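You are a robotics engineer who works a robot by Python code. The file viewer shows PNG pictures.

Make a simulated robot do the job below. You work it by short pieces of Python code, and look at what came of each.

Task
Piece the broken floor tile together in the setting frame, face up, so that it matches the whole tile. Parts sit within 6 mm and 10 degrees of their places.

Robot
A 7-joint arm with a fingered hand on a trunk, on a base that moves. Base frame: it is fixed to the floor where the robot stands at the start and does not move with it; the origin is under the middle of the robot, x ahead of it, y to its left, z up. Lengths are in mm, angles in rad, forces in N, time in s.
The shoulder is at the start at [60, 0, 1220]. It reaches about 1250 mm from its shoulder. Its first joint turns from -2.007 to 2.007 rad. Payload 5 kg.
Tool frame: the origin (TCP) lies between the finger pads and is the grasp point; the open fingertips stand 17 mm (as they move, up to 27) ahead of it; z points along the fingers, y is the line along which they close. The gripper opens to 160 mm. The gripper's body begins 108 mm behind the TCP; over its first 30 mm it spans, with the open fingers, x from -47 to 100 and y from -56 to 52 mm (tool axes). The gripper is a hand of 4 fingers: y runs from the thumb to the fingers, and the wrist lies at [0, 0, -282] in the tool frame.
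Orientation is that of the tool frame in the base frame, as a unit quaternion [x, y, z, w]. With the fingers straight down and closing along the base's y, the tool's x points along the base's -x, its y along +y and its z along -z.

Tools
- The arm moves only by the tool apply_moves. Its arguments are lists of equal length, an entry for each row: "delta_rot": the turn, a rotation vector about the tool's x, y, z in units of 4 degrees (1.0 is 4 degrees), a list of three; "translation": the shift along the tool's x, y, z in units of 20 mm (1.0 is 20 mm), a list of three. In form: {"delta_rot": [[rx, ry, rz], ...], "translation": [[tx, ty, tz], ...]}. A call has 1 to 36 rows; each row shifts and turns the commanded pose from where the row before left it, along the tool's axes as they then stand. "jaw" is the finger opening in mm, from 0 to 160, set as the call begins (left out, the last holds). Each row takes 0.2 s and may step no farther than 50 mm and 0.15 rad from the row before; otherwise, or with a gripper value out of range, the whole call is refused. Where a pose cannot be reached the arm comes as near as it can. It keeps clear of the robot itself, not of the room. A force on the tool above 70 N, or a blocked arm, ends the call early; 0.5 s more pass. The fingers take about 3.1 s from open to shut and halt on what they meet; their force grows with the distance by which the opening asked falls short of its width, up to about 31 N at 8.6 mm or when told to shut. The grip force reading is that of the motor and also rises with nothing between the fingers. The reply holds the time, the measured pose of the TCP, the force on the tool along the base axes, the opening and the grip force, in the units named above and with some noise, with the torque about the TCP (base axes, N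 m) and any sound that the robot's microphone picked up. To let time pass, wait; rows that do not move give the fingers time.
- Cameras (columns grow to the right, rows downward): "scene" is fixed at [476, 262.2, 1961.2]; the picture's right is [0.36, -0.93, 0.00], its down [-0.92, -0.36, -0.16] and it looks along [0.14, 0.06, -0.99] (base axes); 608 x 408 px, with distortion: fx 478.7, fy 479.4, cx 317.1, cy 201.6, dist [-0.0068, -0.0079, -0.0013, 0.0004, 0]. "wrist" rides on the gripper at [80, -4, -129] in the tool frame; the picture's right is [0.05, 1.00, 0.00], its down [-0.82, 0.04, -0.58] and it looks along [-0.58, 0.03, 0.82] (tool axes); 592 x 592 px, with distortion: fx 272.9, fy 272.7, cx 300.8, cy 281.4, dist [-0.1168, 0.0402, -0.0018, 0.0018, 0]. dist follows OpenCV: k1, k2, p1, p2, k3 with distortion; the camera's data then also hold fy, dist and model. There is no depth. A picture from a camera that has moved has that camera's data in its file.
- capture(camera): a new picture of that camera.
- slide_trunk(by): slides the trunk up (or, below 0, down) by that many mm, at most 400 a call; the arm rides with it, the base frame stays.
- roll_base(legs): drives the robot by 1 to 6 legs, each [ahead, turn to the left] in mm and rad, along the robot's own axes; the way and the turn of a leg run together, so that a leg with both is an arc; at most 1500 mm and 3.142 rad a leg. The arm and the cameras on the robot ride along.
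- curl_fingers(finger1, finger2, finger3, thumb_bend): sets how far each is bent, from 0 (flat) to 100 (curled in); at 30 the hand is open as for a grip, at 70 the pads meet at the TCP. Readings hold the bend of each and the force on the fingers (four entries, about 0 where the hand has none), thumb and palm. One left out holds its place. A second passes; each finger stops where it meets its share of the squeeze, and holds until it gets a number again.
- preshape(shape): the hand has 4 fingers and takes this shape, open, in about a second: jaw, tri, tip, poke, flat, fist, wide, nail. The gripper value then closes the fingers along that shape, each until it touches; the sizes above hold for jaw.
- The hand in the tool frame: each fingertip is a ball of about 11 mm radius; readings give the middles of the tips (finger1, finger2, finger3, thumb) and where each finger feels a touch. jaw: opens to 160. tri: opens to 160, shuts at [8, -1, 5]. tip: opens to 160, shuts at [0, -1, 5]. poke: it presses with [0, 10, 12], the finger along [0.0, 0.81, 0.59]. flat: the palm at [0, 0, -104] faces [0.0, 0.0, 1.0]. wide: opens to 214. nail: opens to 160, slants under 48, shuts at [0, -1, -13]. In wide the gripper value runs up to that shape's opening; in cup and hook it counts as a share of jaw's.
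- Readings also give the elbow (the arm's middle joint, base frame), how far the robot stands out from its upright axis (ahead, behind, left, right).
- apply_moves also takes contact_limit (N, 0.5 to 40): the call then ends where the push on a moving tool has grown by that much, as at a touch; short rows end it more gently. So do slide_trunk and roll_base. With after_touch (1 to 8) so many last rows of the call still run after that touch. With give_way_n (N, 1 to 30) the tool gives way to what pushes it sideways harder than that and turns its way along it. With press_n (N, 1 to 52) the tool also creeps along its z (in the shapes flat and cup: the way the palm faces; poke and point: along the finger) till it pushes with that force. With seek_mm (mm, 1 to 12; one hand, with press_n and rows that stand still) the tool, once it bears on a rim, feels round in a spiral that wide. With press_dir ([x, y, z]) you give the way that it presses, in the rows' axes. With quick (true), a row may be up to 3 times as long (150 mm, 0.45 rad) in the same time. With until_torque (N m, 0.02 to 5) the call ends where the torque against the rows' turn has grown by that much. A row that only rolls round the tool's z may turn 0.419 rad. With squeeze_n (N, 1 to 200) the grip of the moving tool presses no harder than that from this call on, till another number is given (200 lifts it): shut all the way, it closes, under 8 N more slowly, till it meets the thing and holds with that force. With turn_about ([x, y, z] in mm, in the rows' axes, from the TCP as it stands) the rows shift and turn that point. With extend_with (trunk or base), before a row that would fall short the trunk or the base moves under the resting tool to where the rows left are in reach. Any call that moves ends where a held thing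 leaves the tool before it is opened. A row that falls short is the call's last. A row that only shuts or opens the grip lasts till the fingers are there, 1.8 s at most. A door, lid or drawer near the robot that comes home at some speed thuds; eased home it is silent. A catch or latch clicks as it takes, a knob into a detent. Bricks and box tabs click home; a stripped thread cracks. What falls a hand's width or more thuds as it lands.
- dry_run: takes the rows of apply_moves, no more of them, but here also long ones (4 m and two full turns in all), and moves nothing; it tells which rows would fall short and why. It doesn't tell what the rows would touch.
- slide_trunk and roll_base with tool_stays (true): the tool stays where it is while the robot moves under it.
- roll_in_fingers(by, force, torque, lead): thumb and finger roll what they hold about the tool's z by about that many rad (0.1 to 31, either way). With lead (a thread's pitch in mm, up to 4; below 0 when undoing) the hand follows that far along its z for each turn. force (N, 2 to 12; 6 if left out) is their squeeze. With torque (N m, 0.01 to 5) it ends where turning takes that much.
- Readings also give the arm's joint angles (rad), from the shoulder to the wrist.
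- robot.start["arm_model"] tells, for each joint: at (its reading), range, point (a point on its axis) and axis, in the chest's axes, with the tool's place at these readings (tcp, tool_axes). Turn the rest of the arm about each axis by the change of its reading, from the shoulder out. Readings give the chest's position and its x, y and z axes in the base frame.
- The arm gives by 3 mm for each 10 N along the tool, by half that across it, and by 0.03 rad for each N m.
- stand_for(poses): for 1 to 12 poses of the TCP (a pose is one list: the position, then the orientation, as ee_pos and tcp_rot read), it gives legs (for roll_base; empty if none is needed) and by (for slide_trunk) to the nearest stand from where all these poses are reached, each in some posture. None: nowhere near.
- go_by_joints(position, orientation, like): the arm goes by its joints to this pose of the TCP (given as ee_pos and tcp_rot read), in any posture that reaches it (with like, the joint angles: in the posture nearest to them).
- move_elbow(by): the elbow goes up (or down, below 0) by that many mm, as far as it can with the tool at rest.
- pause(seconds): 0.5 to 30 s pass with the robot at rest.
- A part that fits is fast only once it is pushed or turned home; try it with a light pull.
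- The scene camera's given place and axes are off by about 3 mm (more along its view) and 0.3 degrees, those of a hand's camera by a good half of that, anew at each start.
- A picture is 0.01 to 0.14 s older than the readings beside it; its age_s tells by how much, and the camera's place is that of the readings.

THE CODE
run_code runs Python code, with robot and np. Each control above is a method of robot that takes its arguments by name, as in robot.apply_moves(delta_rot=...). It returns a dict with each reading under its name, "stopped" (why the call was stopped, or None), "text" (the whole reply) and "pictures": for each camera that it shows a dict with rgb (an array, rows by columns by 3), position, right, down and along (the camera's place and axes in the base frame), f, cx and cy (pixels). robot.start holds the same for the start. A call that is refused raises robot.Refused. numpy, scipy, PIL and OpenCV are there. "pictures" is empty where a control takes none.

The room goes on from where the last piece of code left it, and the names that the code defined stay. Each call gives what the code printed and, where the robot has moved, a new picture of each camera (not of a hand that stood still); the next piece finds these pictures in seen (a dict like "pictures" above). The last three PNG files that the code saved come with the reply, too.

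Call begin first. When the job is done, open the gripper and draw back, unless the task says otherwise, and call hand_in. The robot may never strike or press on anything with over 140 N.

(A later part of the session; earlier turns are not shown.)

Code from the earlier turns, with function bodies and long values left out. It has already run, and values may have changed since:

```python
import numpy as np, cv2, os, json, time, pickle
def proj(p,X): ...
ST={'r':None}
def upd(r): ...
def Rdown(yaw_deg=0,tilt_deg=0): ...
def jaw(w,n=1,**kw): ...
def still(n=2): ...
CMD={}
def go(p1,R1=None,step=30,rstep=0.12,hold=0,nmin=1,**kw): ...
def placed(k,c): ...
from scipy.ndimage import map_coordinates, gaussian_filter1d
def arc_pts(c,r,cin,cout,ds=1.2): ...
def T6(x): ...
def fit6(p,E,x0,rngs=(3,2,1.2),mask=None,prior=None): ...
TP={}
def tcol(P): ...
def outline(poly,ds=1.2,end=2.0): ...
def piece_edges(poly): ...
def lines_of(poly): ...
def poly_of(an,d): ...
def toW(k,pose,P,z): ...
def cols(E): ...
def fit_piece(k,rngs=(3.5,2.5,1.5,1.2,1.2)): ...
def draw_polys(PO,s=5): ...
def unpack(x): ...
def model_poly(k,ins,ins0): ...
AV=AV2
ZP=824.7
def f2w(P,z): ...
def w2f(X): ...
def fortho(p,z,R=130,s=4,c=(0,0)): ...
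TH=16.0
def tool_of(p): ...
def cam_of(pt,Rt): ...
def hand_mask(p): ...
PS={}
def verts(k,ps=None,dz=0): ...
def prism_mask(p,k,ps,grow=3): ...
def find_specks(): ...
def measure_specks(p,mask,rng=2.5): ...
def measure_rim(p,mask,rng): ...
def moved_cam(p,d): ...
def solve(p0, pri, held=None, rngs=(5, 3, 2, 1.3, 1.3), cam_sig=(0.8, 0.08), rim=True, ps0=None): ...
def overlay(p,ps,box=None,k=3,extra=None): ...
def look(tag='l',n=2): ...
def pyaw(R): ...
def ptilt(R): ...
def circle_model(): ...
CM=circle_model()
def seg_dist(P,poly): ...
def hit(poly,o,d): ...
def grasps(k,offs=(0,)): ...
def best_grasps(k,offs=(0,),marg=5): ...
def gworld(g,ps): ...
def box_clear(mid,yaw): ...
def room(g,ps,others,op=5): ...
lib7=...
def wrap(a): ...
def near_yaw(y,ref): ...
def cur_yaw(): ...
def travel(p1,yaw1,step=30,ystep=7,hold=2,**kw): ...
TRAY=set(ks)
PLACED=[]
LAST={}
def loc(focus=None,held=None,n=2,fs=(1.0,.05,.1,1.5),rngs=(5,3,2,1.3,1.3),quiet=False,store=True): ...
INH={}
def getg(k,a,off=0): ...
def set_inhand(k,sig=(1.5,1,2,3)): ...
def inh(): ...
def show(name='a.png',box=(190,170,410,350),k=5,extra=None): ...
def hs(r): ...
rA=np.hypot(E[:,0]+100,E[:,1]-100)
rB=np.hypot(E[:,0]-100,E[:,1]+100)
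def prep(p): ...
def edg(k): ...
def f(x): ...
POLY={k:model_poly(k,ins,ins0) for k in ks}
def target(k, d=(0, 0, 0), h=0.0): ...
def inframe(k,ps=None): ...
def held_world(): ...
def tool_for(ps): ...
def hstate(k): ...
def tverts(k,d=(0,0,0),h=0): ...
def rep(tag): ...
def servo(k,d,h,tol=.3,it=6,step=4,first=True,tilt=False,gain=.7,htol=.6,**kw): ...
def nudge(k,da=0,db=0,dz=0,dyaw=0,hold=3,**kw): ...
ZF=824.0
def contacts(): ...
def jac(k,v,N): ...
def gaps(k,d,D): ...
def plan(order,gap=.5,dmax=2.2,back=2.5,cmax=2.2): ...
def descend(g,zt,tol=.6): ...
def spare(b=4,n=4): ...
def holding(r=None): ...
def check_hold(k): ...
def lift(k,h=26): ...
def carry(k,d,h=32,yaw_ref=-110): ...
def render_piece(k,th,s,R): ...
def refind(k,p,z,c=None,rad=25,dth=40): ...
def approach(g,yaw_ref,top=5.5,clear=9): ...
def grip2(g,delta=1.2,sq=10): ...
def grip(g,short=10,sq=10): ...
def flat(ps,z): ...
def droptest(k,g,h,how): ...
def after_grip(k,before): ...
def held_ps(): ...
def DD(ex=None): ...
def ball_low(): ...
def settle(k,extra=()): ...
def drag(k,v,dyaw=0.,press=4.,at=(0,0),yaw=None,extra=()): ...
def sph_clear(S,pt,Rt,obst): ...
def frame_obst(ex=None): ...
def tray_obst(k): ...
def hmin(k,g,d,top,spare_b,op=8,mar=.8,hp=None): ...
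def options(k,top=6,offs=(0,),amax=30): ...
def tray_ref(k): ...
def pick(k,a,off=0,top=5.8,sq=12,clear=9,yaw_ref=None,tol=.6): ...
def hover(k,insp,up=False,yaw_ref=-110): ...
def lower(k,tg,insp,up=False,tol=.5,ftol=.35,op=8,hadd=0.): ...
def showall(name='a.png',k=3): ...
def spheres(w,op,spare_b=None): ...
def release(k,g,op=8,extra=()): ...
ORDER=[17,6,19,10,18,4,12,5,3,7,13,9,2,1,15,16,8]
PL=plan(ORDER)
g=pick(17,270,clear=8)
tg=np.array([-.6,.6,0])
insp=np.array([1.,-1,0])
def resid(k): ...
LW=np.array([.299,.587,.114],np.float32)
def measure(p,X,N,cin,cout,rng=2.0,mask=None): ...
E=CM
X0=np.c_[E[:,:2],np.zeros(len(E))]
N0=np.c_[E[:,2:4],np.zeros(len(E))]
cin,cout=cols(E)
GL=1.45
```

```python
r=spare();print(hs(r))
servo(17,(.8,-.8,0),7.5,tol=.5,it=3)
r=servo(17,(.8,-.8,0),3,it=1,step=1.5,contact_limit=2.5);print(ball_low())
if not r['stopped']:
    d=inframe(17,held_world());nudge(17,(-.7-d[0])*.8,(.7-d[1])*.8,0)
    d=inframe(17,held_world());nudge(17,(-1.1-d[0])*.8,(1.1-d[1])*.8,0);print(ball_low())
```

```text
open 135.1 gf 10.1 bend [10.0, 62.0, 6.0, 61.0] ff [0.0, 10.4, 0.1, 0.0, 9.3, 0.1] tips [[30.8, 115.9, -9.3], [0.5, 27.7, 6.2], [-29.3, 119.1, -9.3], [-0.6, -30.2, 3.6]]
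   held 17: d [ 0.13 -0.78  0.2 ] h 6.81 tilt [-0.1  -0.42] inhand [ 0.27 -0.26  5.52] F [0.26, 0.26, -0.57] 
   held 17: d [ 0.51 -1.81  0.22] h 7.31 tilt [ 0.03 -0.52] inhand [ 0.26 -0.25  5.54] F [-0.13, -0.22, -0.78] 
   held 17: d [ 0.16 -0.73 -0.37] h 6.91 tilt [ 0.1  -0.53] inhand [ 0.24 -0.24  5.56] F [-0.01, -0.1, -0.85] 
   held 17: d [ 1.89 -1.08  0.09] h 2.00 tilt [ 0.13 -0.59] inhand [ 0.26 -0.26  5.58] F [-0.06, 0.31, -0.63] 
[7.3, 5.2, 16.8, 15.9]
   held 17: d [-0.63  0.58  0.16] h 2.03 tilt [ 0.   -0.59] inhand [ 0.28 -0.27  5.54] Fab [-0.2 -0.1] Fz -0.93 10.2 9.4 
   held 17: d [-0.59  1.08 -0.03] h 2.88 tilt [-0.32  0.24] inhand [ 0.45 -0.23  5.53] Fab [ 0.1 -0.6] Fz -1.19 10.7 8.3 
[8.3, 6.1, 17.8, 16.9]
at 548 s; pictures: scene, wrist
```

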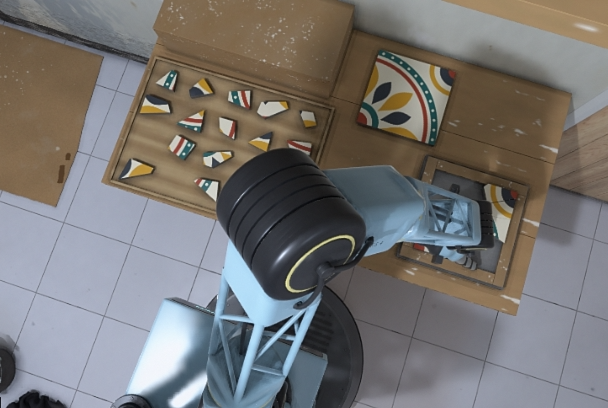

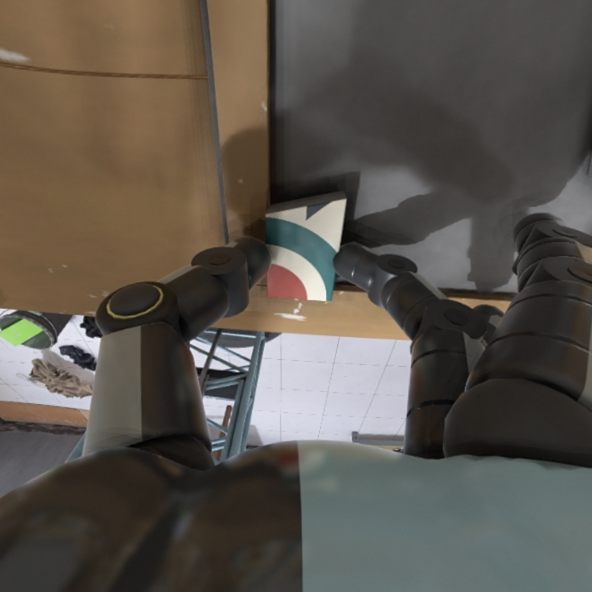

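```python
release(17,g)
g=pick(6,79);tg=np.array([-1.2,.6,0]);insp=np.array([.5,-1.,0])
hover(6,insp);lower(6,tg,insp);showall()
```

```text
released 17 at [-0.59  1.08 -0.03] h 2.9 -> [-0.65  1.   -0.13] (194, 260, 0.11) (free fit h -0.04 tilt [-0.4  0. ]) gaps {'w+0+1': [-0.2, -0.3], 'w-1+0': [0.1, 0.0]}
  loc tool [719.73 799.08 846.78] err [ 0.98 -0.17 -0.72] [-0.04  0.11 -0.03] sd [0.2  0.19 0.11] {6: (222, 261, 0.11)}
  at grip: err(tool) [-0.18  0.11 -0.24] [-0.04  0.11 -0.03] it 1 [-0.4, 1.5, 0.4]
  grip open 34.9 gf 12.3 bend [27.0, 62.0, 27.0, 61.0] ff [0.0, 11.0, 0.0, 0.0, 10.5, 0.0] tips [[29.5, 95.6, 3.3], [0.4, 25.9, 6.7], [-29.9, 95.2, 4.1], [0.1, -29.6, 4.0]]
  on tray: bias 0.43 shift [0.57 0.44 0.  ] turn -0.26 tilt [ 0.69 -0.46] inhand [-2.48 -0.13  6.07] (191, 261, 0.08)
  lifted: z 850.9 tilt [ 1.61 -0.41] inhand [-2.46 -0.15  6.15] -> [-2.5  -0.15  6.27] F [0.11, -0.32, -0.7] (148, 261, 0.09) [0.1, 10.9, 0.0, 0.1, 10.0, 0.1] [27.0, 62.0, 27.0, 61.0]
   held 6: d [-0.56 -1.19  0.46] h 80.90 tilt [-0.41 -1.45] inhand [-2.52 -0.19  6.26] [0.255, 0.393, -0.246, 2.068, 0.152, 0.7, -2.023]
   held 6: d [-0.43 -1.12 -0.07] h 32.85 tilt [-0.36 -1.36] inhand [-2.57  0.01  6.33] F [0.04, -0.29, -1.19] 
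   held 6: d [ 1.63  0.49 -0.05] h 19.84 tilt [-0.67  0.08] inhand [-2.82  0.04  6.84] F [0.19, 0.09, -0.83] 
   held 6: d [ 0.26 -0.1  -0.04] h 19.43 tilt [-0.54 -0.01] inhand [-2.72  0.02  6.61] F [-0.33, 0.1, -0.85] 
   held 6: d [ 0.94 -1.2  -0.07] h 17.42 tilt [-0.69  0.06] inhand [-2.87  0.03  6.9 ] F [0.11, 0.12, -0.69] 
  lowering to h 2.5 gaps {'w+0+1': [2.0, 1.9], 17: [2.4, 2.4]}
   held 6: d [ 0.46 -1.71 -0.03] h 4.02 tilt [-0.44 -0.05] inhand [-2.62  0.03  6.42] F [0.06, -0.17, -1.02] 
   held 6: d [-1.17  0.21  0.03] h 2.65 tilt [-0.14 -0.23] inhand [-2.53  0.01  6.19] F [0.1, 0.06, -0.85] 
   held 6: d [-1.21  0.17  0.04] h 2.69 tilt [ 0.02 -0.29] inhand [-2.52 -0.    6.13] F [0.19, -0.32, -0.69] 
   held 6: d [-1.24  0.18  0.03] h 2.71 tilt [ 0.05 -0.29] inhand [-2.52 -0.    6.12] F [-0.08, -0.11, -0.73] 
   held 6: d [-1.35  0.97 -0.07] h 2.46 tilt [-0.34 -0.21] inhand [-2.57 -0.04  6.28] F [0.19, 0.08, -0.13] 
   held 6: d [-0.98  0.24  0.02] h 2.36 tilt [-0.34 -0.31] inhand [-2.58  0.04  6.32] F [0.01, 0.2, 0.55] 
  ready: gaps {'w+0+1': [0.5, 0.5], 17: [0.8, 0.9]} low [7.4, 6.6, 8.8, 8.1]
at 600 s; pictures: scene, wrist, a.png
```

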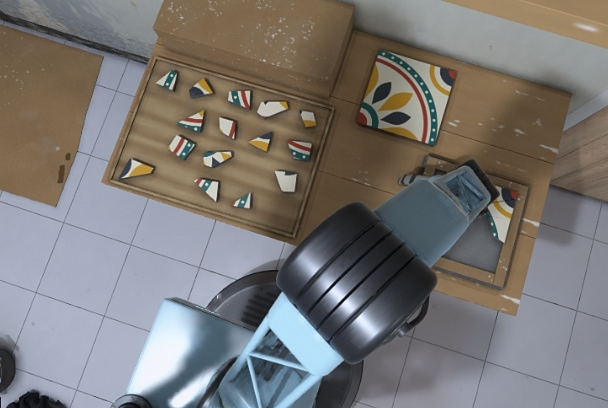

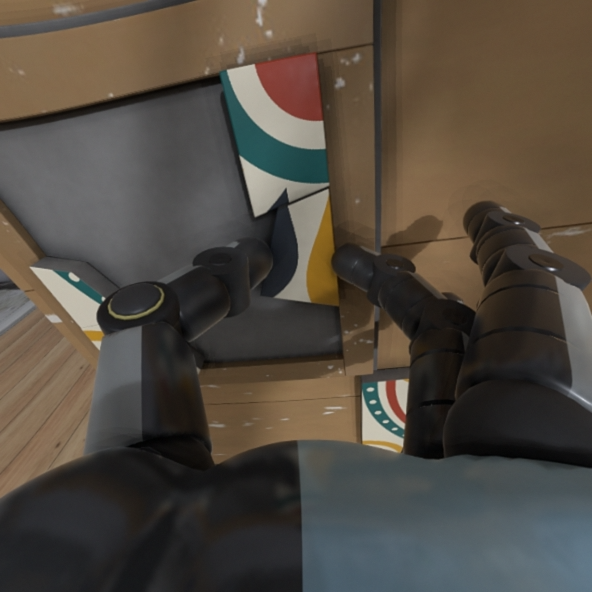

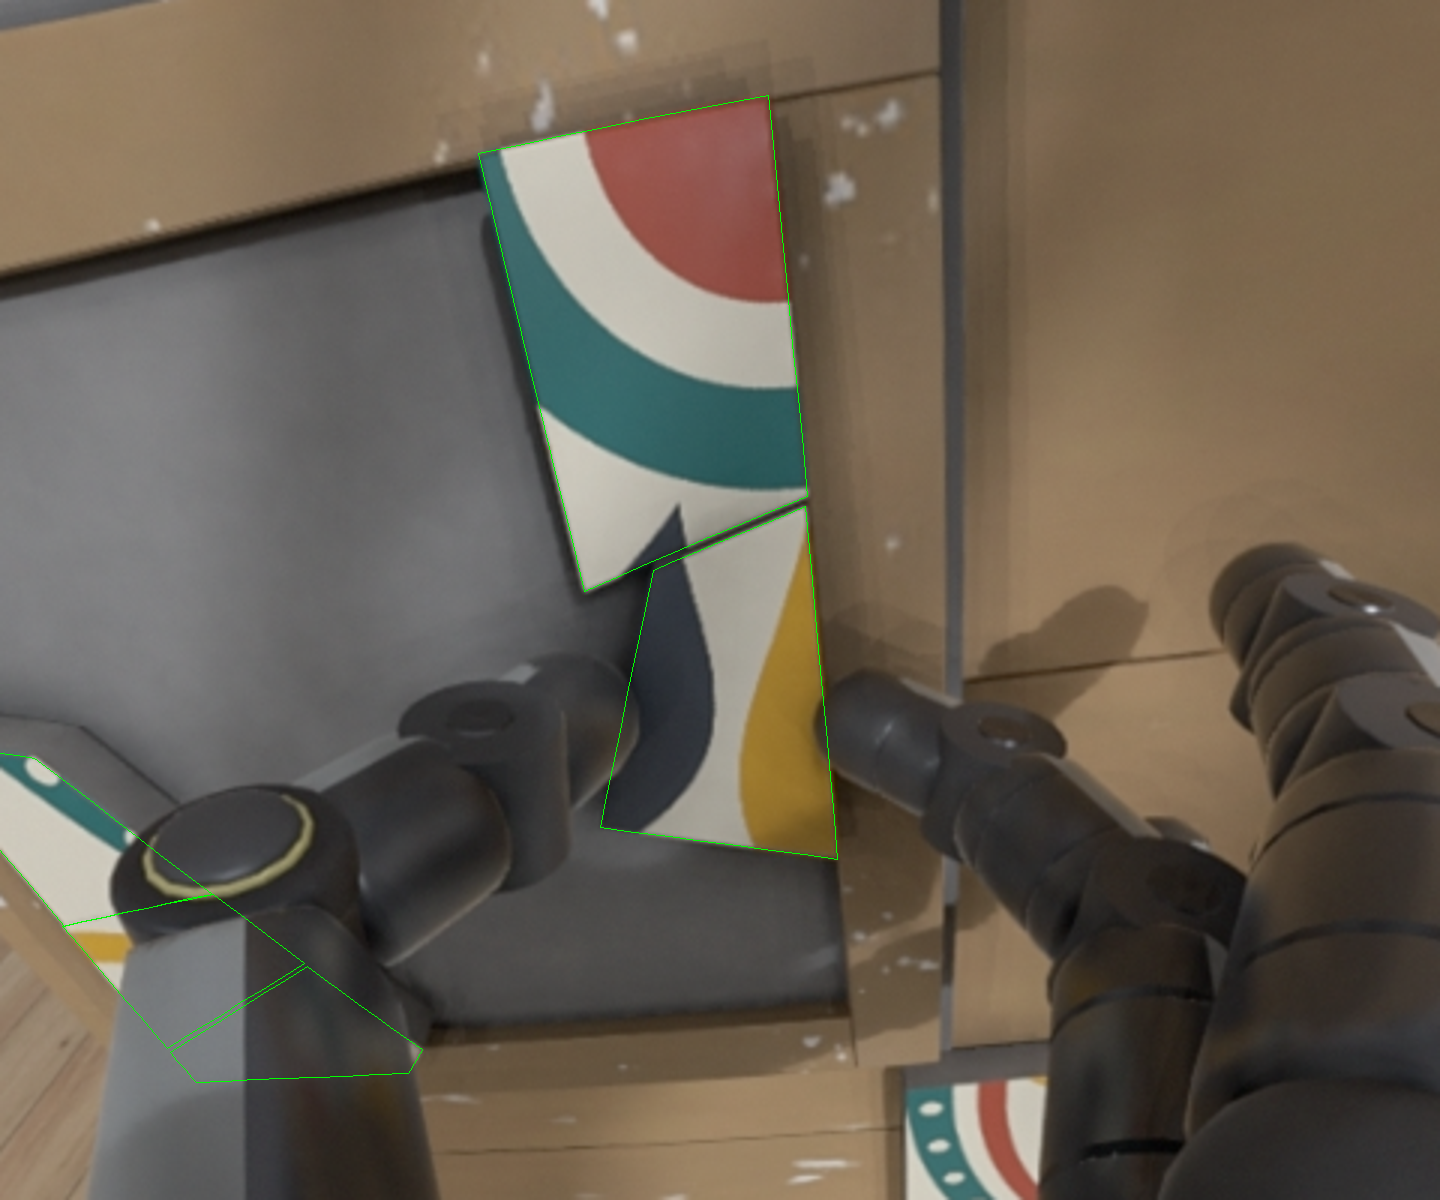

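```python
release(6,g)
ORDER=[19,10,18,12,5,7,13,9,2,3,4,1,15,16,8]
PL=plan(ORDER)
for k,v in PL.items(): print(k,v[0].round(1),v[1].round(1),round(v[2],2))
g=pick(19,284,top=4,sq=10)
r=upd(robot.pause(seconds=3));loc(held=19,quiet=True);print(inh(),hs(r));show()
```

```text
released 6 at [-0.98  0.24  0.02] h 2.4 -> [-0.57 -0.39  0.33] (230, 261, 0.08) (free fit h -0.18 tilt [-0.  -0.2]) gaps {'w+0+1': [0.9, 1.4], 17: [0.9, 1.1]}
19 [ 0.6  0.3 -0. ] [-1.5 -0.6 -0. ] 2.2
10 [-0.5 -0.3 -0. ] [-3.  -1.4 -0. ] 2.09
18 [ 0.6  0.3 -0. ] [-0.6  0.4 -0. ] 1.35
12 [-0.2 -0.4 -0. ] [ 1.5  1.5 -0. ] 2.2
5 [-0.6 -0.9 -0. ] [ 1.5  0.5 -0. ] 2.2
7 [-0.1 -1.7 -0. ] [-0.7 -0.1 -0. ] 2.2
13 [-0.6  1.5 -0. ] [ 1.5  0.1 -0. ] 2.2
9 [-0.6  1.5 -0. ] [-0.3  0.8 -0. ] 2.2
2 [-0.2  0.1 -0. ] [ 1.3  0.1 -0. ] 2.04
3 [-0. -0. -0.] [ 0.3  2.3 -0. ] 2.2
4 [ 0.4  0.2 -0. ] [-0.5 -0.6 -0. ] 1.35
1 [ 1.2 -0.5 -0. ] [-0.4  0.  -0. ] 2.2
15 [-0.3 -0.7 -0. ] [ 0.2  0.3 -0. ] 1.71
16 [-0.4  0.2 -0. ] [ 0.  -0.8 -0. ] 1.43
8 [-0. -0. -0.] [ 0.2 -0.7 -0. ] 2.2
  loc tool [571.7  504.33 844.41] err [-0.22  0.73 -1.29] [ 0.27 -0.3  -0.36] sd [0.21 0.18 0.21] {19: (119, 157, 0.09)}
  at grip: err(tool) [ 0.43 -0.67 -0.1 ] [0.1  0.31 0.28] it 0 [0.2, 0.1, -0.4]
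  grip open 20.0 gf 10.7 bend [26.0, 66.0, 25.0, 65.0] ff [0.0, 7.6, 0.0, 0.0, 7.6, 0.0] tips [[29.7, 96.3, 4.0], [0.1, 19.8, 6.3], [-30.2, 96.9, 4.6], [-0.7, -21.7, 4.3]]
  on tray: bias 0.35 shift [0.44 0.2  0.  ] turn 0.15 tilt [-0.24 -0.1 ] inhand [ 3.46 -1.05  3.84] (98, 157, 0.05)
  lifted: z 850.5 tilt [-0.4   0.13] inhand [ 3.45 -1.05  3.88] -> [ 3.55 -1.04  3.69] F [-0.02, -0.16, -0.35] (100, 157, 0.07) [0.0, 7.8, 0.0, 0.0, 7.6, 0.0] [26.0, 66.0, 25.0, 65.0]
inhand t [ 4.3  -1.07  2.36] yaw 15.10 | world z 851.74 tilt [-0.61  0.6 ] open 20.0 gf 10.6 bend [26.0, 66.0, 25.0, 65.0] ff [0.1, 7.7, 0.0, 0.1, 7.7, 0.0] tips [[29.8, 96.6, 5.5], [0.1, 19.8, 6.3], [-30.2, 96.9, 4.6], [-0.7, -21.7, 4.3]]
at 629 s; pictures: scene, wrist, a.png
```

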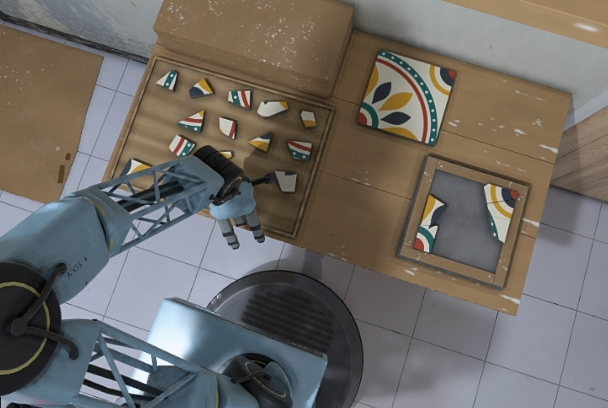

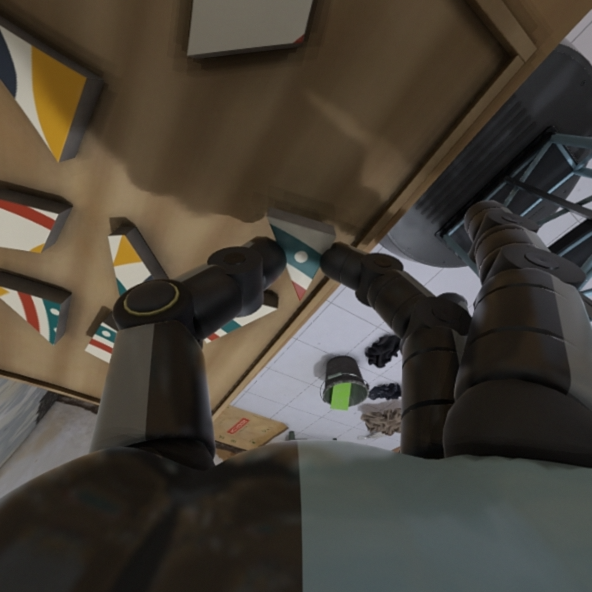

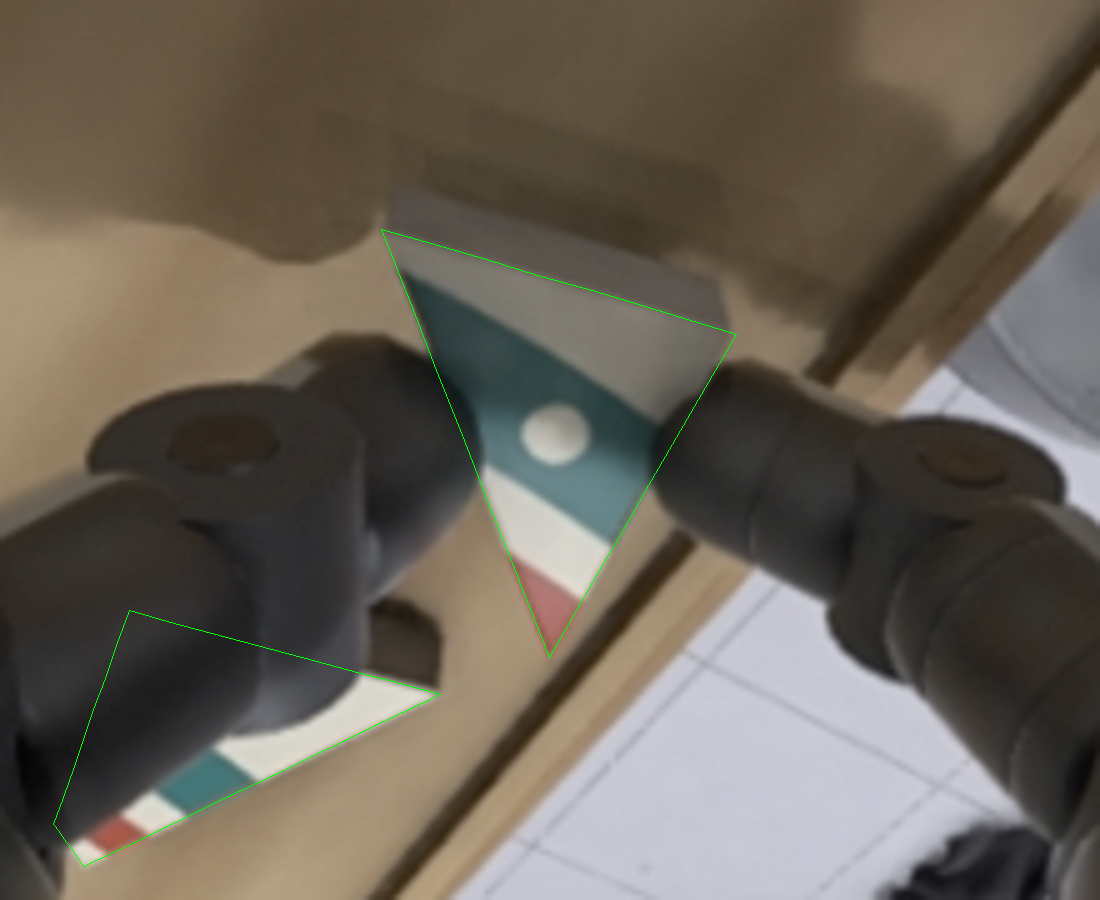

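```python
src=lib7[lib7.index('def loc('):lib7.index('INH={}')]
src=src.replace("t,R=INH['ps'];ps0[held]","t,R=INH['ps']\n        if INH.get('zref') is not None: v=t-TCAM;t=t+v/v[2]*(INH['zref']-t[2])\n        ps0[held]")
exec(src)
loc(held=19,quiet=True);print(inh(),held_ps()[0])
tg=np.array([.5,.4,0]);insp=np.array([-1.3,.2,0])
hover(19,insp,up=True);lower(19,tg,insp,up=True,ftol=.4);showall()
```

```text
inhand t [ 3.95 -1.06  2.98] yaw 15.04 | world z 851.11 tilt [-0.34  0.33] [ 3.55033868 -1.037813    3.68910179]
  spare [6.0, 66.0, 5.0, 65.0] [0.0, 7.8, 0.1, 0.0, 7.7, 0.2]
   held 19: d [-2.55 -1.34 -0.93] h 87.14 tilt [-1.39 -0.5 ] inhand [ 3.69 -1.22  3.74] [-0.023, 0.606, -0.642, 1.82, 0.466, 0.867, 0.429]
   held 19: d [-1.31  0.28  0.23] h 31.79 tilt [-0.7  -0.72] inhand [ 3.62 -1.22  3.93] F [0.14, 0.0, -0.63] 
   held 19: d [-1.37  1.61  0.18] h 20.42 tilt [-0.47 -0.06] inhand [ 3.64 -1.21  3.92] F [0.0, -0.4, -0.54] 
   held 19: d [-0.86  0.01  0.12] h 18.72 tilt [-0.37 -0.28] inhand [ 3.6  -1.19  3.97] F [-0.42, -0.12, -0.17] 
  lowering to h 2.25 gaps {'w+1+0': [1.6, 1.6]}
   held 19: d [-0.99  0.39  0.13] h 3.67 tilt [-0.09 -0.2 ] inhand [ 3.71 -1.2   3.8 ] F [-0.17, 0.02, 0.13] 
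   held 19: d [-0.89  0.32  0.23] h 1.72 tilt [ 0.62 -0.11] inhand [ 3.57 -1.21  4.11] F [0.05, 0.15, -0.52] 
   held 19: d [ 0.25  0.6  -0.31] h 2.71 tilt [ 0.18 -0.11] inhand [ 3.68 -1.21  3.87] F [0.16, 0.21, -0.38] 
  ready: gaps {'w+1+0': [0.6, 0.4]} low [4.2, 6.0, 20.5, 25.7]
at 647 s; pictures: scene, wrist, a.png
```

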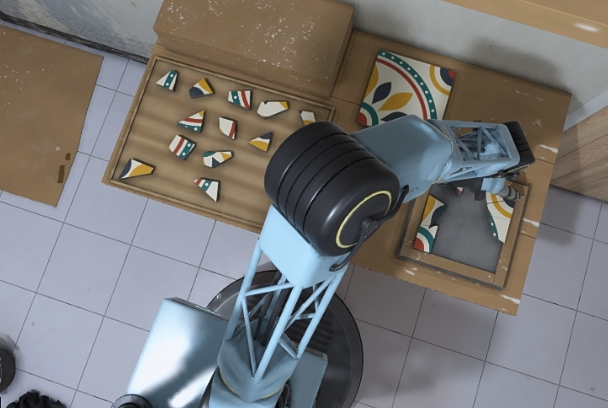

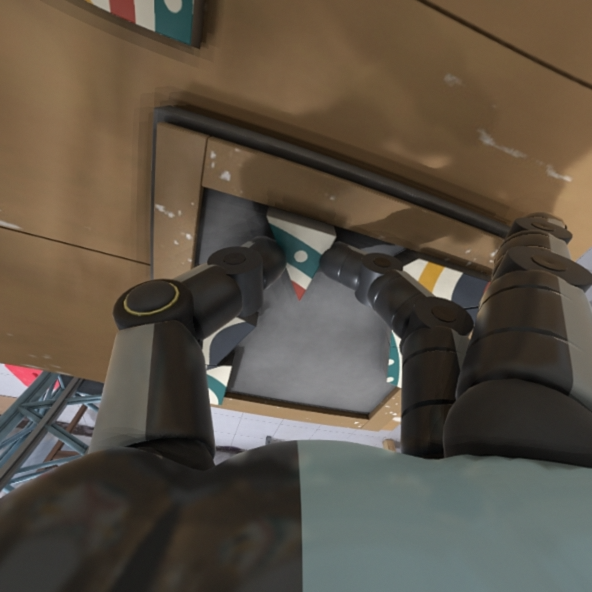

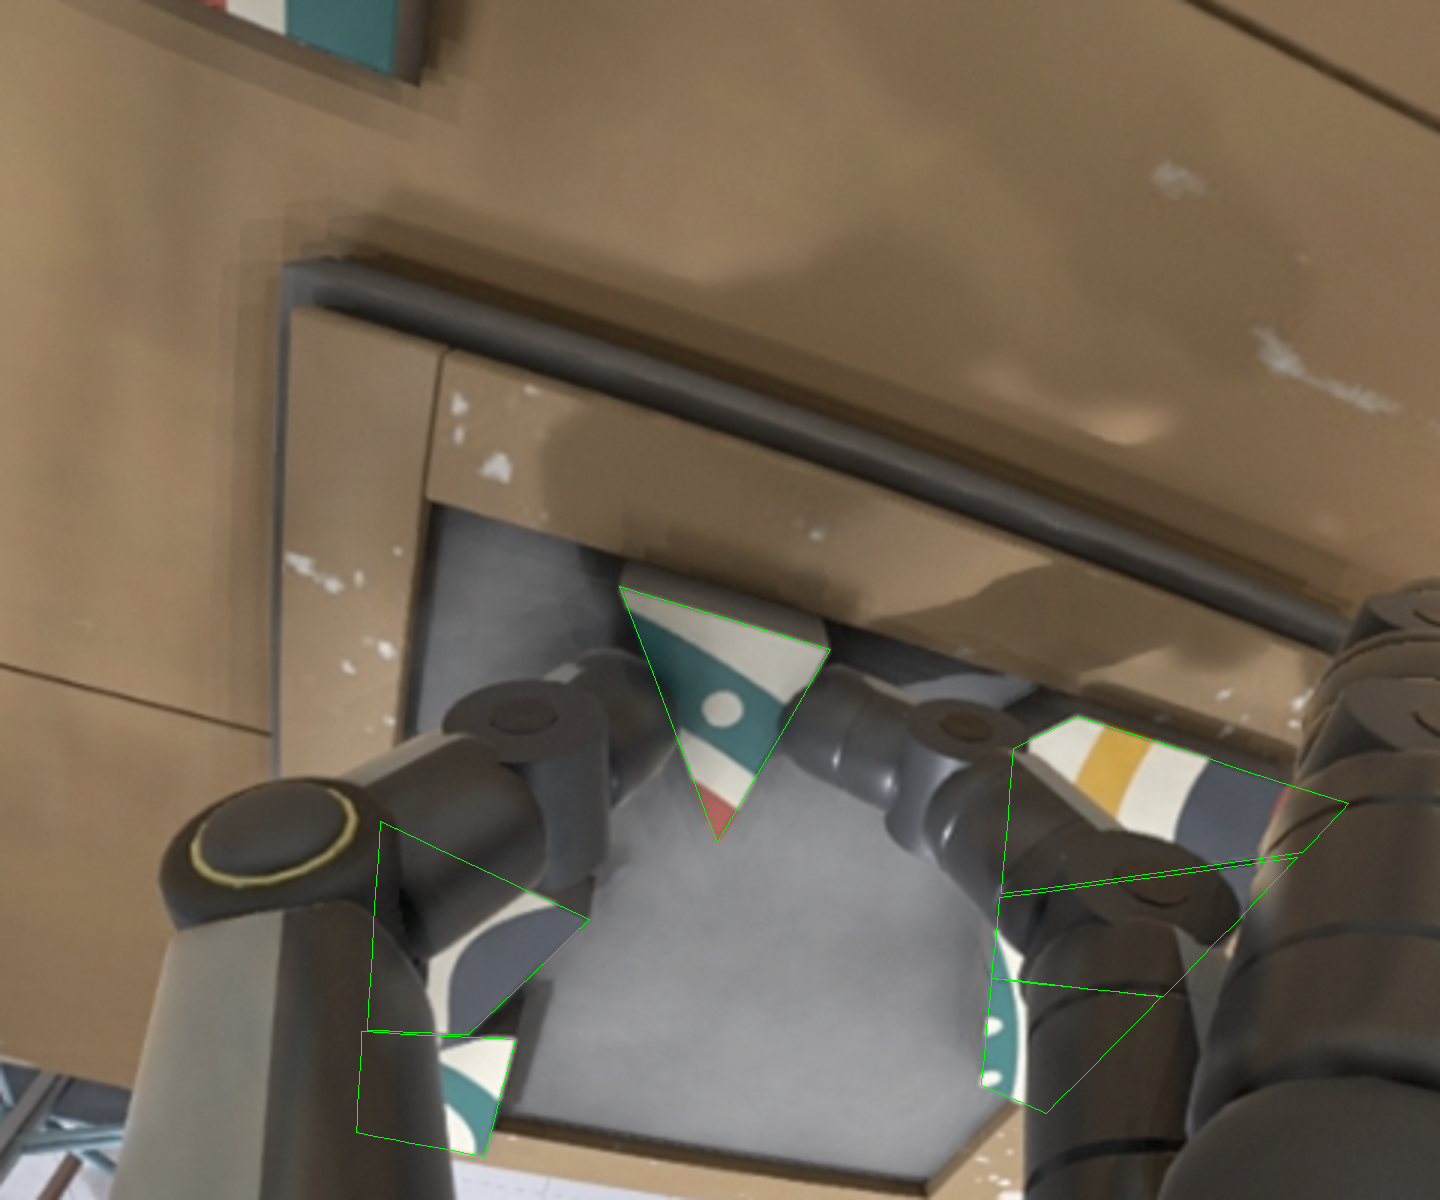

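```python
release(19,g)
options(10);PL=plan(ORDER);print(PL[10])
g=pick(10,183,clear=8);showall('b.png',2)
tg=np.array([.5,.6,0]);insp=np.array([-2.,-.8,0]);print(gaps(10,tg,DD()),gaps(10,insp,DD()))
hover(10,insp,up=True,yaw_ref=-200);showall()
```

```text
released 19 at [ 0.25  0.6  -0.31] h 2.7 -> [1.1  0.95 0.04] (122, 157, 0.13) (free fit h -0.38 tilt [-0.5 -0.4]) gaps {'w+1+0': [-0.4, -0.3]}
10 a3 off0 ang3 w44 m12 yaw102->-83 | room 1.8 spare -10.0 box 63 | h(spare down) 3.0 h(up) 3.0
10 a183 off0 ang3 w44 m12 yaw-78->97 | room 3.7 spare -0.4 box 24 | h(spare down) 11.0 h(up) 3.8
10 a107 off0 ang17 w48 m14 yaw-153->21 | room 23.3 spare 49.1 box 95 | h(spare down) 12.8 h(up) 12.8
10 a287 off0 ang17 w48 m14 yaw26->-160 | room 21.8 spare -10.0 box 99 | h(spare down) 12.0 h(up) 12.0
(array([-0.06837458, -0.02028018, -0.        ]), array([-2.56837458, -1.05581408, -0.        ]), np.float64(1.7894768082334414))
  loc tool [742.22 421.79 847.74] err [-1.25  0.77  0.24] [ 0.25 -0.22  0.19] sd [0.21 0.21 0.14] {10: (241, 267, 0.09)}
  at grip: err(tool) [ 0.49  0.59 -0.22] [-0.05 -0.04 -0.03] it 3 [0.1, -0.3, -0.3]
  grip open 39.4 gf 11.9 bend [25.0, 61.0, 27.0, 60.0] ff [0.1, 10.4, 0.0, 0.0, 9.8, 0.0] tips [[29.4, 97.1, 3.9], [0.2, 28.9, 6.1], [-30.3, 93.8, 5.6], [-0.9, -31.6, 3.6]]
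  on tray: bias -0.06 shift [ 0.13  0.02 -0.  ] turn -0.02 tilt [-0.32  0.02] inhand [-1.1   1.22  5.46] (218, 267, 0.1)
  lifted: z 851.2 tilt [-0.14 -0.16] inhand [-1.12  1.21  5.48] -> [-1.12  1.21  5.49] F [0.05, -0.31, -0.15] (230, 267, 0.09) [0.1, 10.3, 0.1, 0.1, 9.6, 0.1] [25.0, 61.0, 27.0, 60.0]
{'w+1+0': [0.2, 0.2], 'w+0+1': [0.1, 0.1], 19: [1.5, 1.4]} {'w+1+0': [2.7, 2.7], 'w+0+1': [1.5, 1.5], 19: [1.7, 1.7]}
  spare [3.0, 61.0, 3.0, 60.0] [0.1, 10.4, 0.0, 0.0, 9.7, 0.0]
   held 10: d [-4.4  -1.19 -0.03] h 84.67 tilt [1.02 0.49] inhand [-1.1   1.18  5.52] [-0.333, 0.744, -1.026, 1.876, 0.768, 0.981, 2.011]
   held 10: d [-2.44 -0.35  0.03] h 33.16 tilt [1.09 0.42] inhand [-1.07  1.18  5.55] F [0.37, 0.2, -0.66] 
   held 10: d [-1.6  -2.3   0.04] h 19.85 tilt [-0.22 -0.09] inhand [-1.09  1.18  5.59] F [0.15, 0.12, -0.74]
at 686 s; pictures: scene, wrist, b.png, a.png
```

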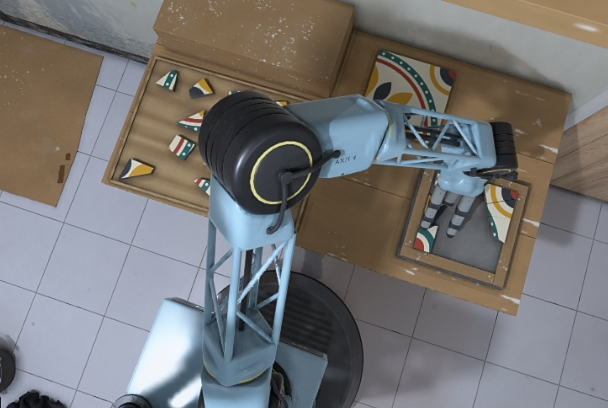

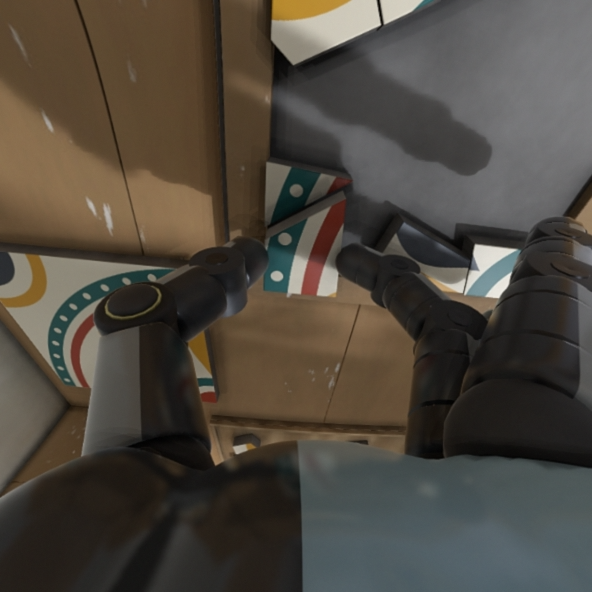

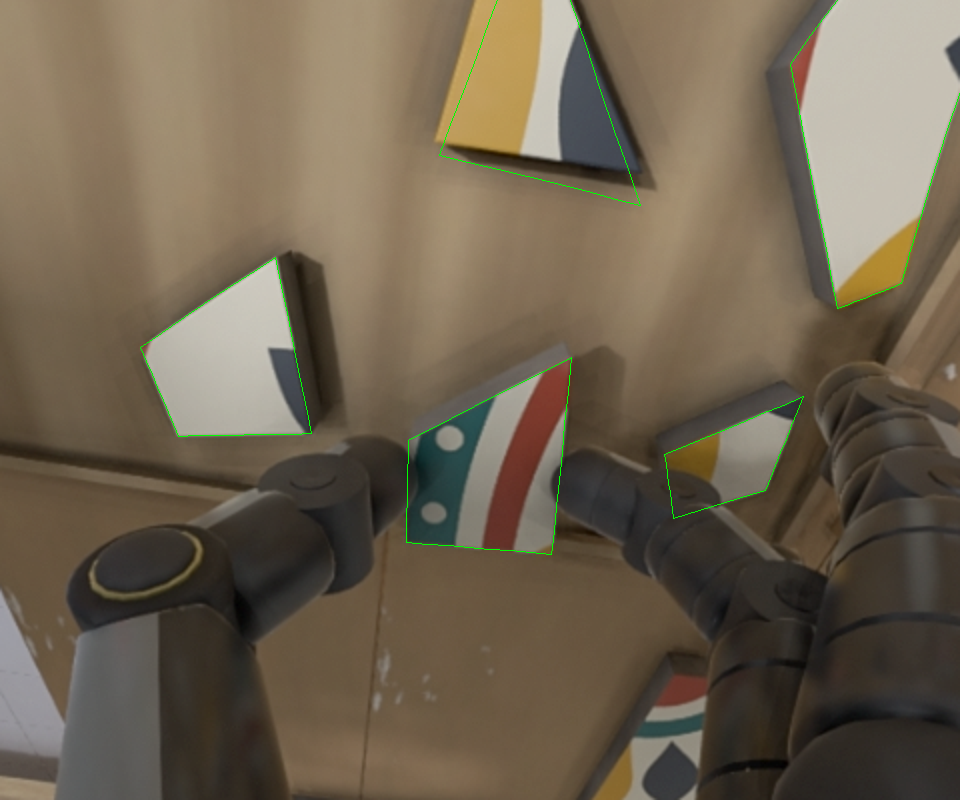

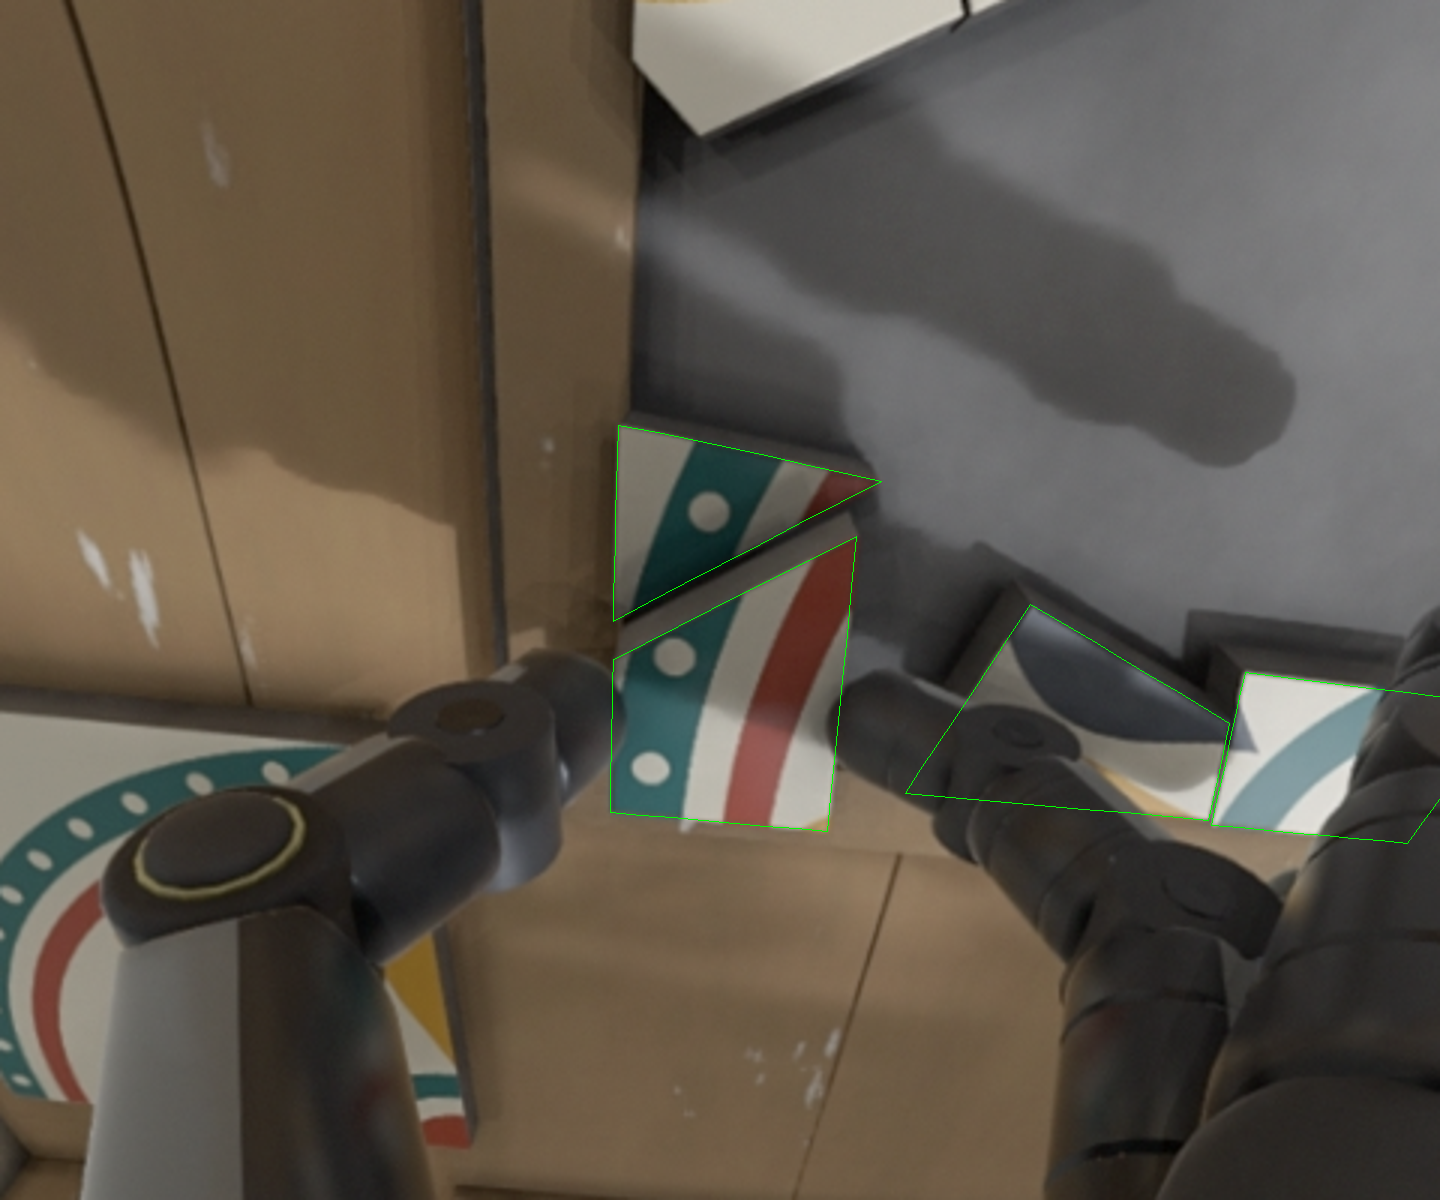

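```python
insp=np.array([-2.8,-.9,0]);lower(10,tg,insp,up=True,ftol=.4);showall()
```

```text
held 10: d [-2.27 -0.65  0.03] h 18.99 tilt [-0.22 -0.25] inhand [-1.08  1.18  5.59] F [0.0, -0.06, -0.82] 
   held 10: d [-2.31 -0.68  0.04] h 18.97 tilt [-0.2  -0.21] inhand [-1.08  1.18  5.58] F [0.04, -0.03, -0.56] 
  lowering to h 5.75 gaps {'w+1+0': [3.0, 3.1], 'w+0+1': [1.4, 1.4], 19: [2.0, 2.0]}
   held 10: d [-3.36 -0.35  0.08] h 4.74 tilt [-0.18 -0.16] inhand [-1.05  1.18  5.57] F [0.19, -0.1, -0.51] 
   held 10: d [1.29 0.07 0.05] h 6.28 tilt [-0.27 -0.21] inhand [-1.02  1.18  5.52] F [0.09, -0.27, -0.58] 
   held 10: d [ 0.46 -0.15  0.05] h 5.92 tilt [-0.22 -0.25] inhand [-1.04  1.18  5.55] F [-0.34, -0.26, -1.24] 
   held 10: d [1.22 1.09 0.05] h 5.55 tilt [-0.35 -0.24] inhand [-1.01  1.19  5.55] F [-0.17, -0.26, -0.57] 
   held 10: d [0.41 0.89 0.02] h 6.20 tilt [-0.29 -0.13] inhand [-1.    1.19  5.52] F [-0.1, -0.07, -0.92] 
  ready: gaps {'w+1+0': [0.3, 0.3], 'w+0+1': [-0.2, -0.1], 19: [1.7, 1.7]} low [10.9, 10.0, 25.9, 26.4]
at 694 s; pictures: scene, wrist, a.png
```

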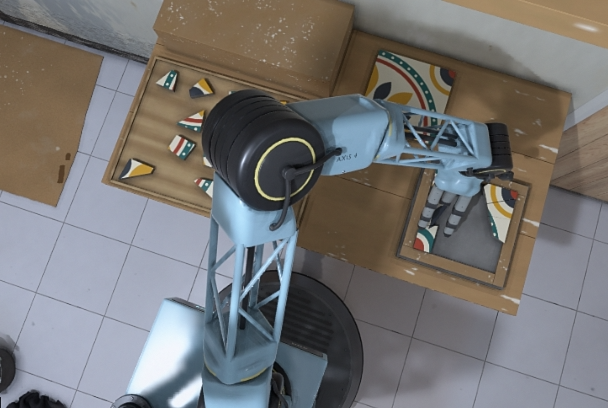

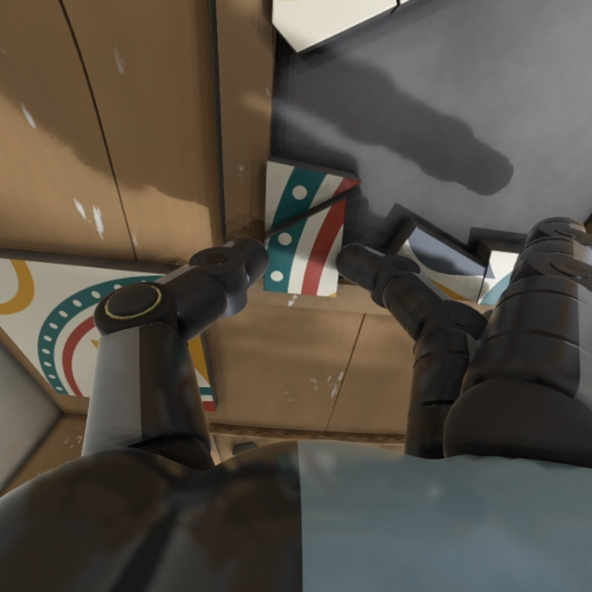

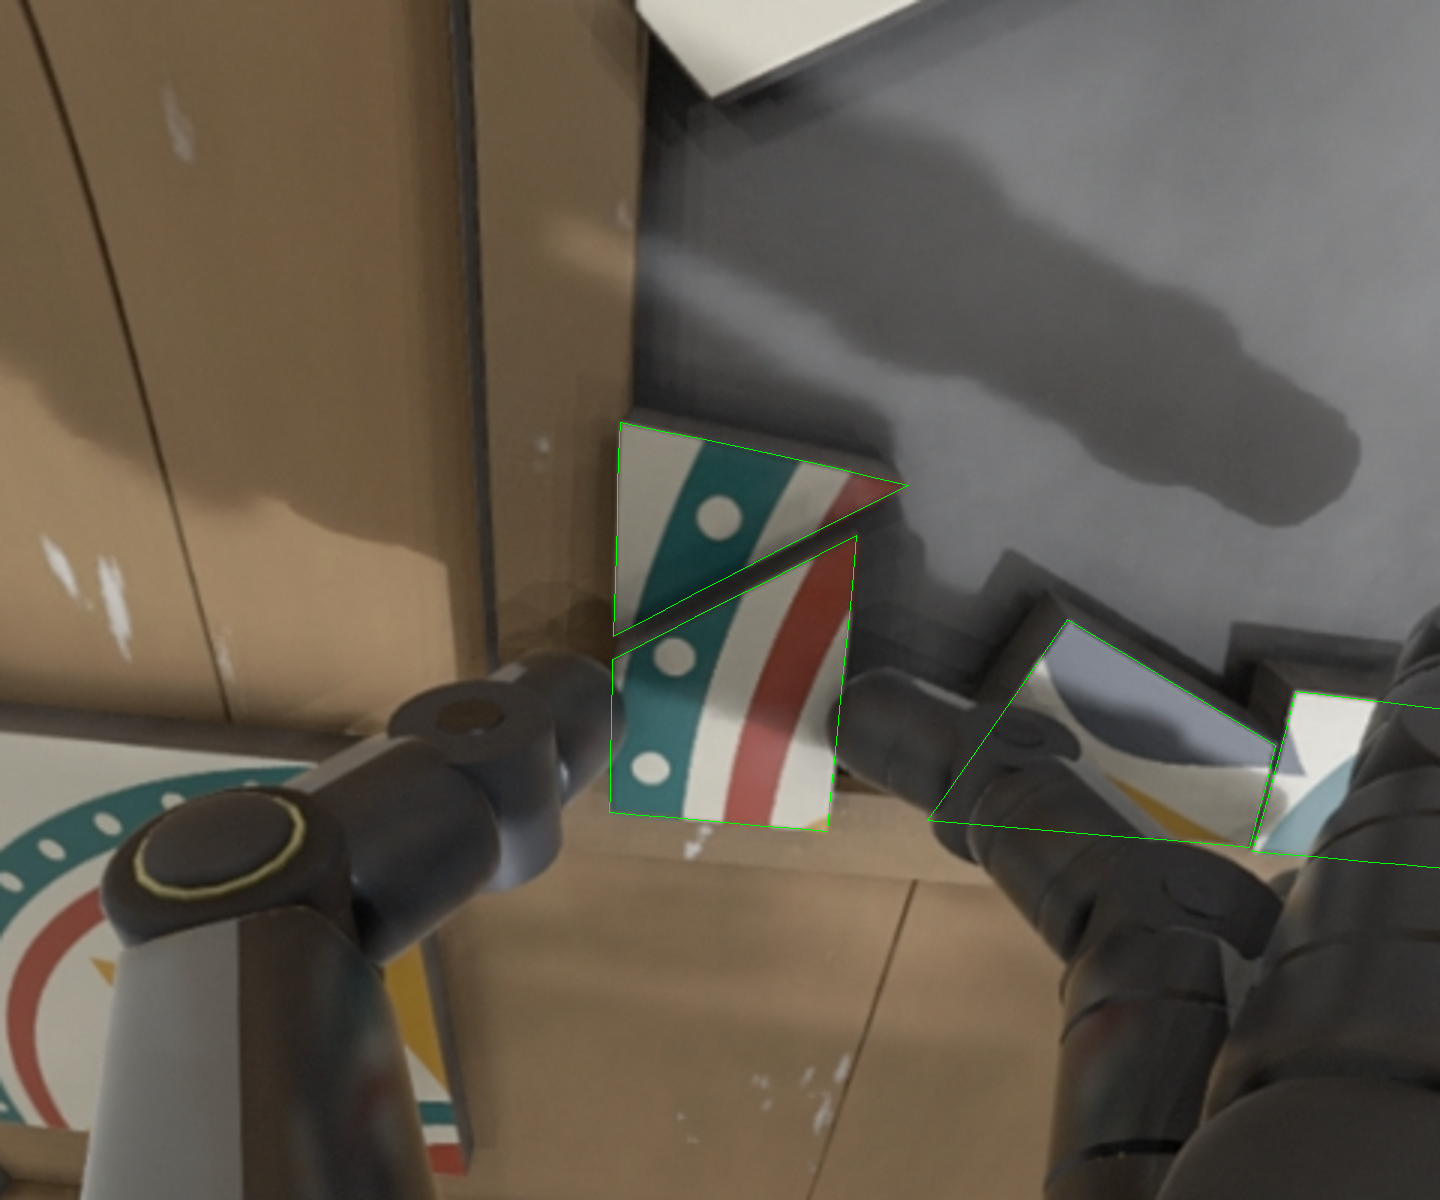

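```python
print(hmin(10,g,tg,0,12,6,hp=1))
nudge(10,-.3,-.7,0);nudge(10,0,0,-2.6,contact_limit=2.5)
d=inframe(10,held_world());nudge(10,(.9-d[0])*.8,(.9-d[1])*.8,0);print(ball_low())
release(10,g,op=6,extra=[19,6]);print({k:inframe(k).round(2) for k in PLACED})
def survey_tray(P=(690,600,900),K=None):
    go(CMD['p']*[1,1,0]+[0,0,935]);travel([P[0],P[1],935],0,jaw=110);go(P,hold=3)
    p=look()
    for k in (K or []): refind(k,p,ZP,rad=15,dth=24)
    old=dict(PS);loc(sorted(TRAY),fs=(.6,.05,.1,.8),quiet=True)
    print({k:((PS[k][0]-old[k][0])[:2].round(1).tolist(),LAST['info'][k][:2]) for k in sorted(TRAY) if k in LAST['info']})
survey_tray((700,560,920),[9]);show('a.png',(0,0,592,400),3)
```

```text
4.25
   held 10: d [ 1.07 -0.42  0.04] h 6.20 tilt [-0.19 -0.15] inhand [-1.03  1.18  5.53] Fab [0.3 0.1] Fz -0.63 10.3 9.5 
   held 10: d [ 0.31 -0.68  0.08] h 4.27 tilt [-0.35 -0.06] inhand [-0.99  1.19  5.51] Fab [-0.3  0.2] Fz -0.63 10.1 9.3 
   held 10: d [1.13 0.61 0.04] h 5.04 tilt [-0.31 -0.05] inhand [-0.94  1.17  5.41] Fab [ 0.  -0.1] Fz -0.6 10.2 9.4 
[9.6, 8.8, 24.8, 25.3]
  released 10 at [1.13 0.61 0.04] h 5.0 -> [ 1.18  0.88 -0.07] (254, 267, 0.09) (free fit h 0.17 tilt [0. 0.]) gaps {'w+1+0': [-0.4, -0.5], 'w+0+1': [-0.1, -0.2], 19: [1.4, 1.3]}
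{20: array([ 0.9 , -0.7 ,  0.02]), 14: array([ 0.76, -0.3 , -0.19]), 11: array([2.23, 0.29, 0.13]), 17: array([-0.65,  1.  , -0.13]), 6: array([-0.72,  0.  ,  0.74]), 19: array([ 1.05,  0.85, -0.01]), 10: array([ 1.18,  0.88, -0.07])}
  refind 9 score 0.94 shift [-4.  4.] turn 4.0
{2: ([0.0, 0.0], (36, 183)), 3: ([-0.0, -0.0], (223, 253)), 4: ([-0.1, -0.3], (149, 162)), 5: ([-0.2, -0.1], (39, 128)), 7: ([0.1, 0.0], (196, 245)), 8: ([-0.2, -0.0], (150, 150)), 9: ([0.4, 0.2], (168, 172)), 12: ([-0.0, 0.1], (263, 265)), 13: ([0.0, 0.1], (200, 213)), 15: ([-0.2, -0.1], (149, 158)), 18: ([-0.1, 0.0], (101, 197))}
at 713 s; pictures: scene, wrist, a.png
```

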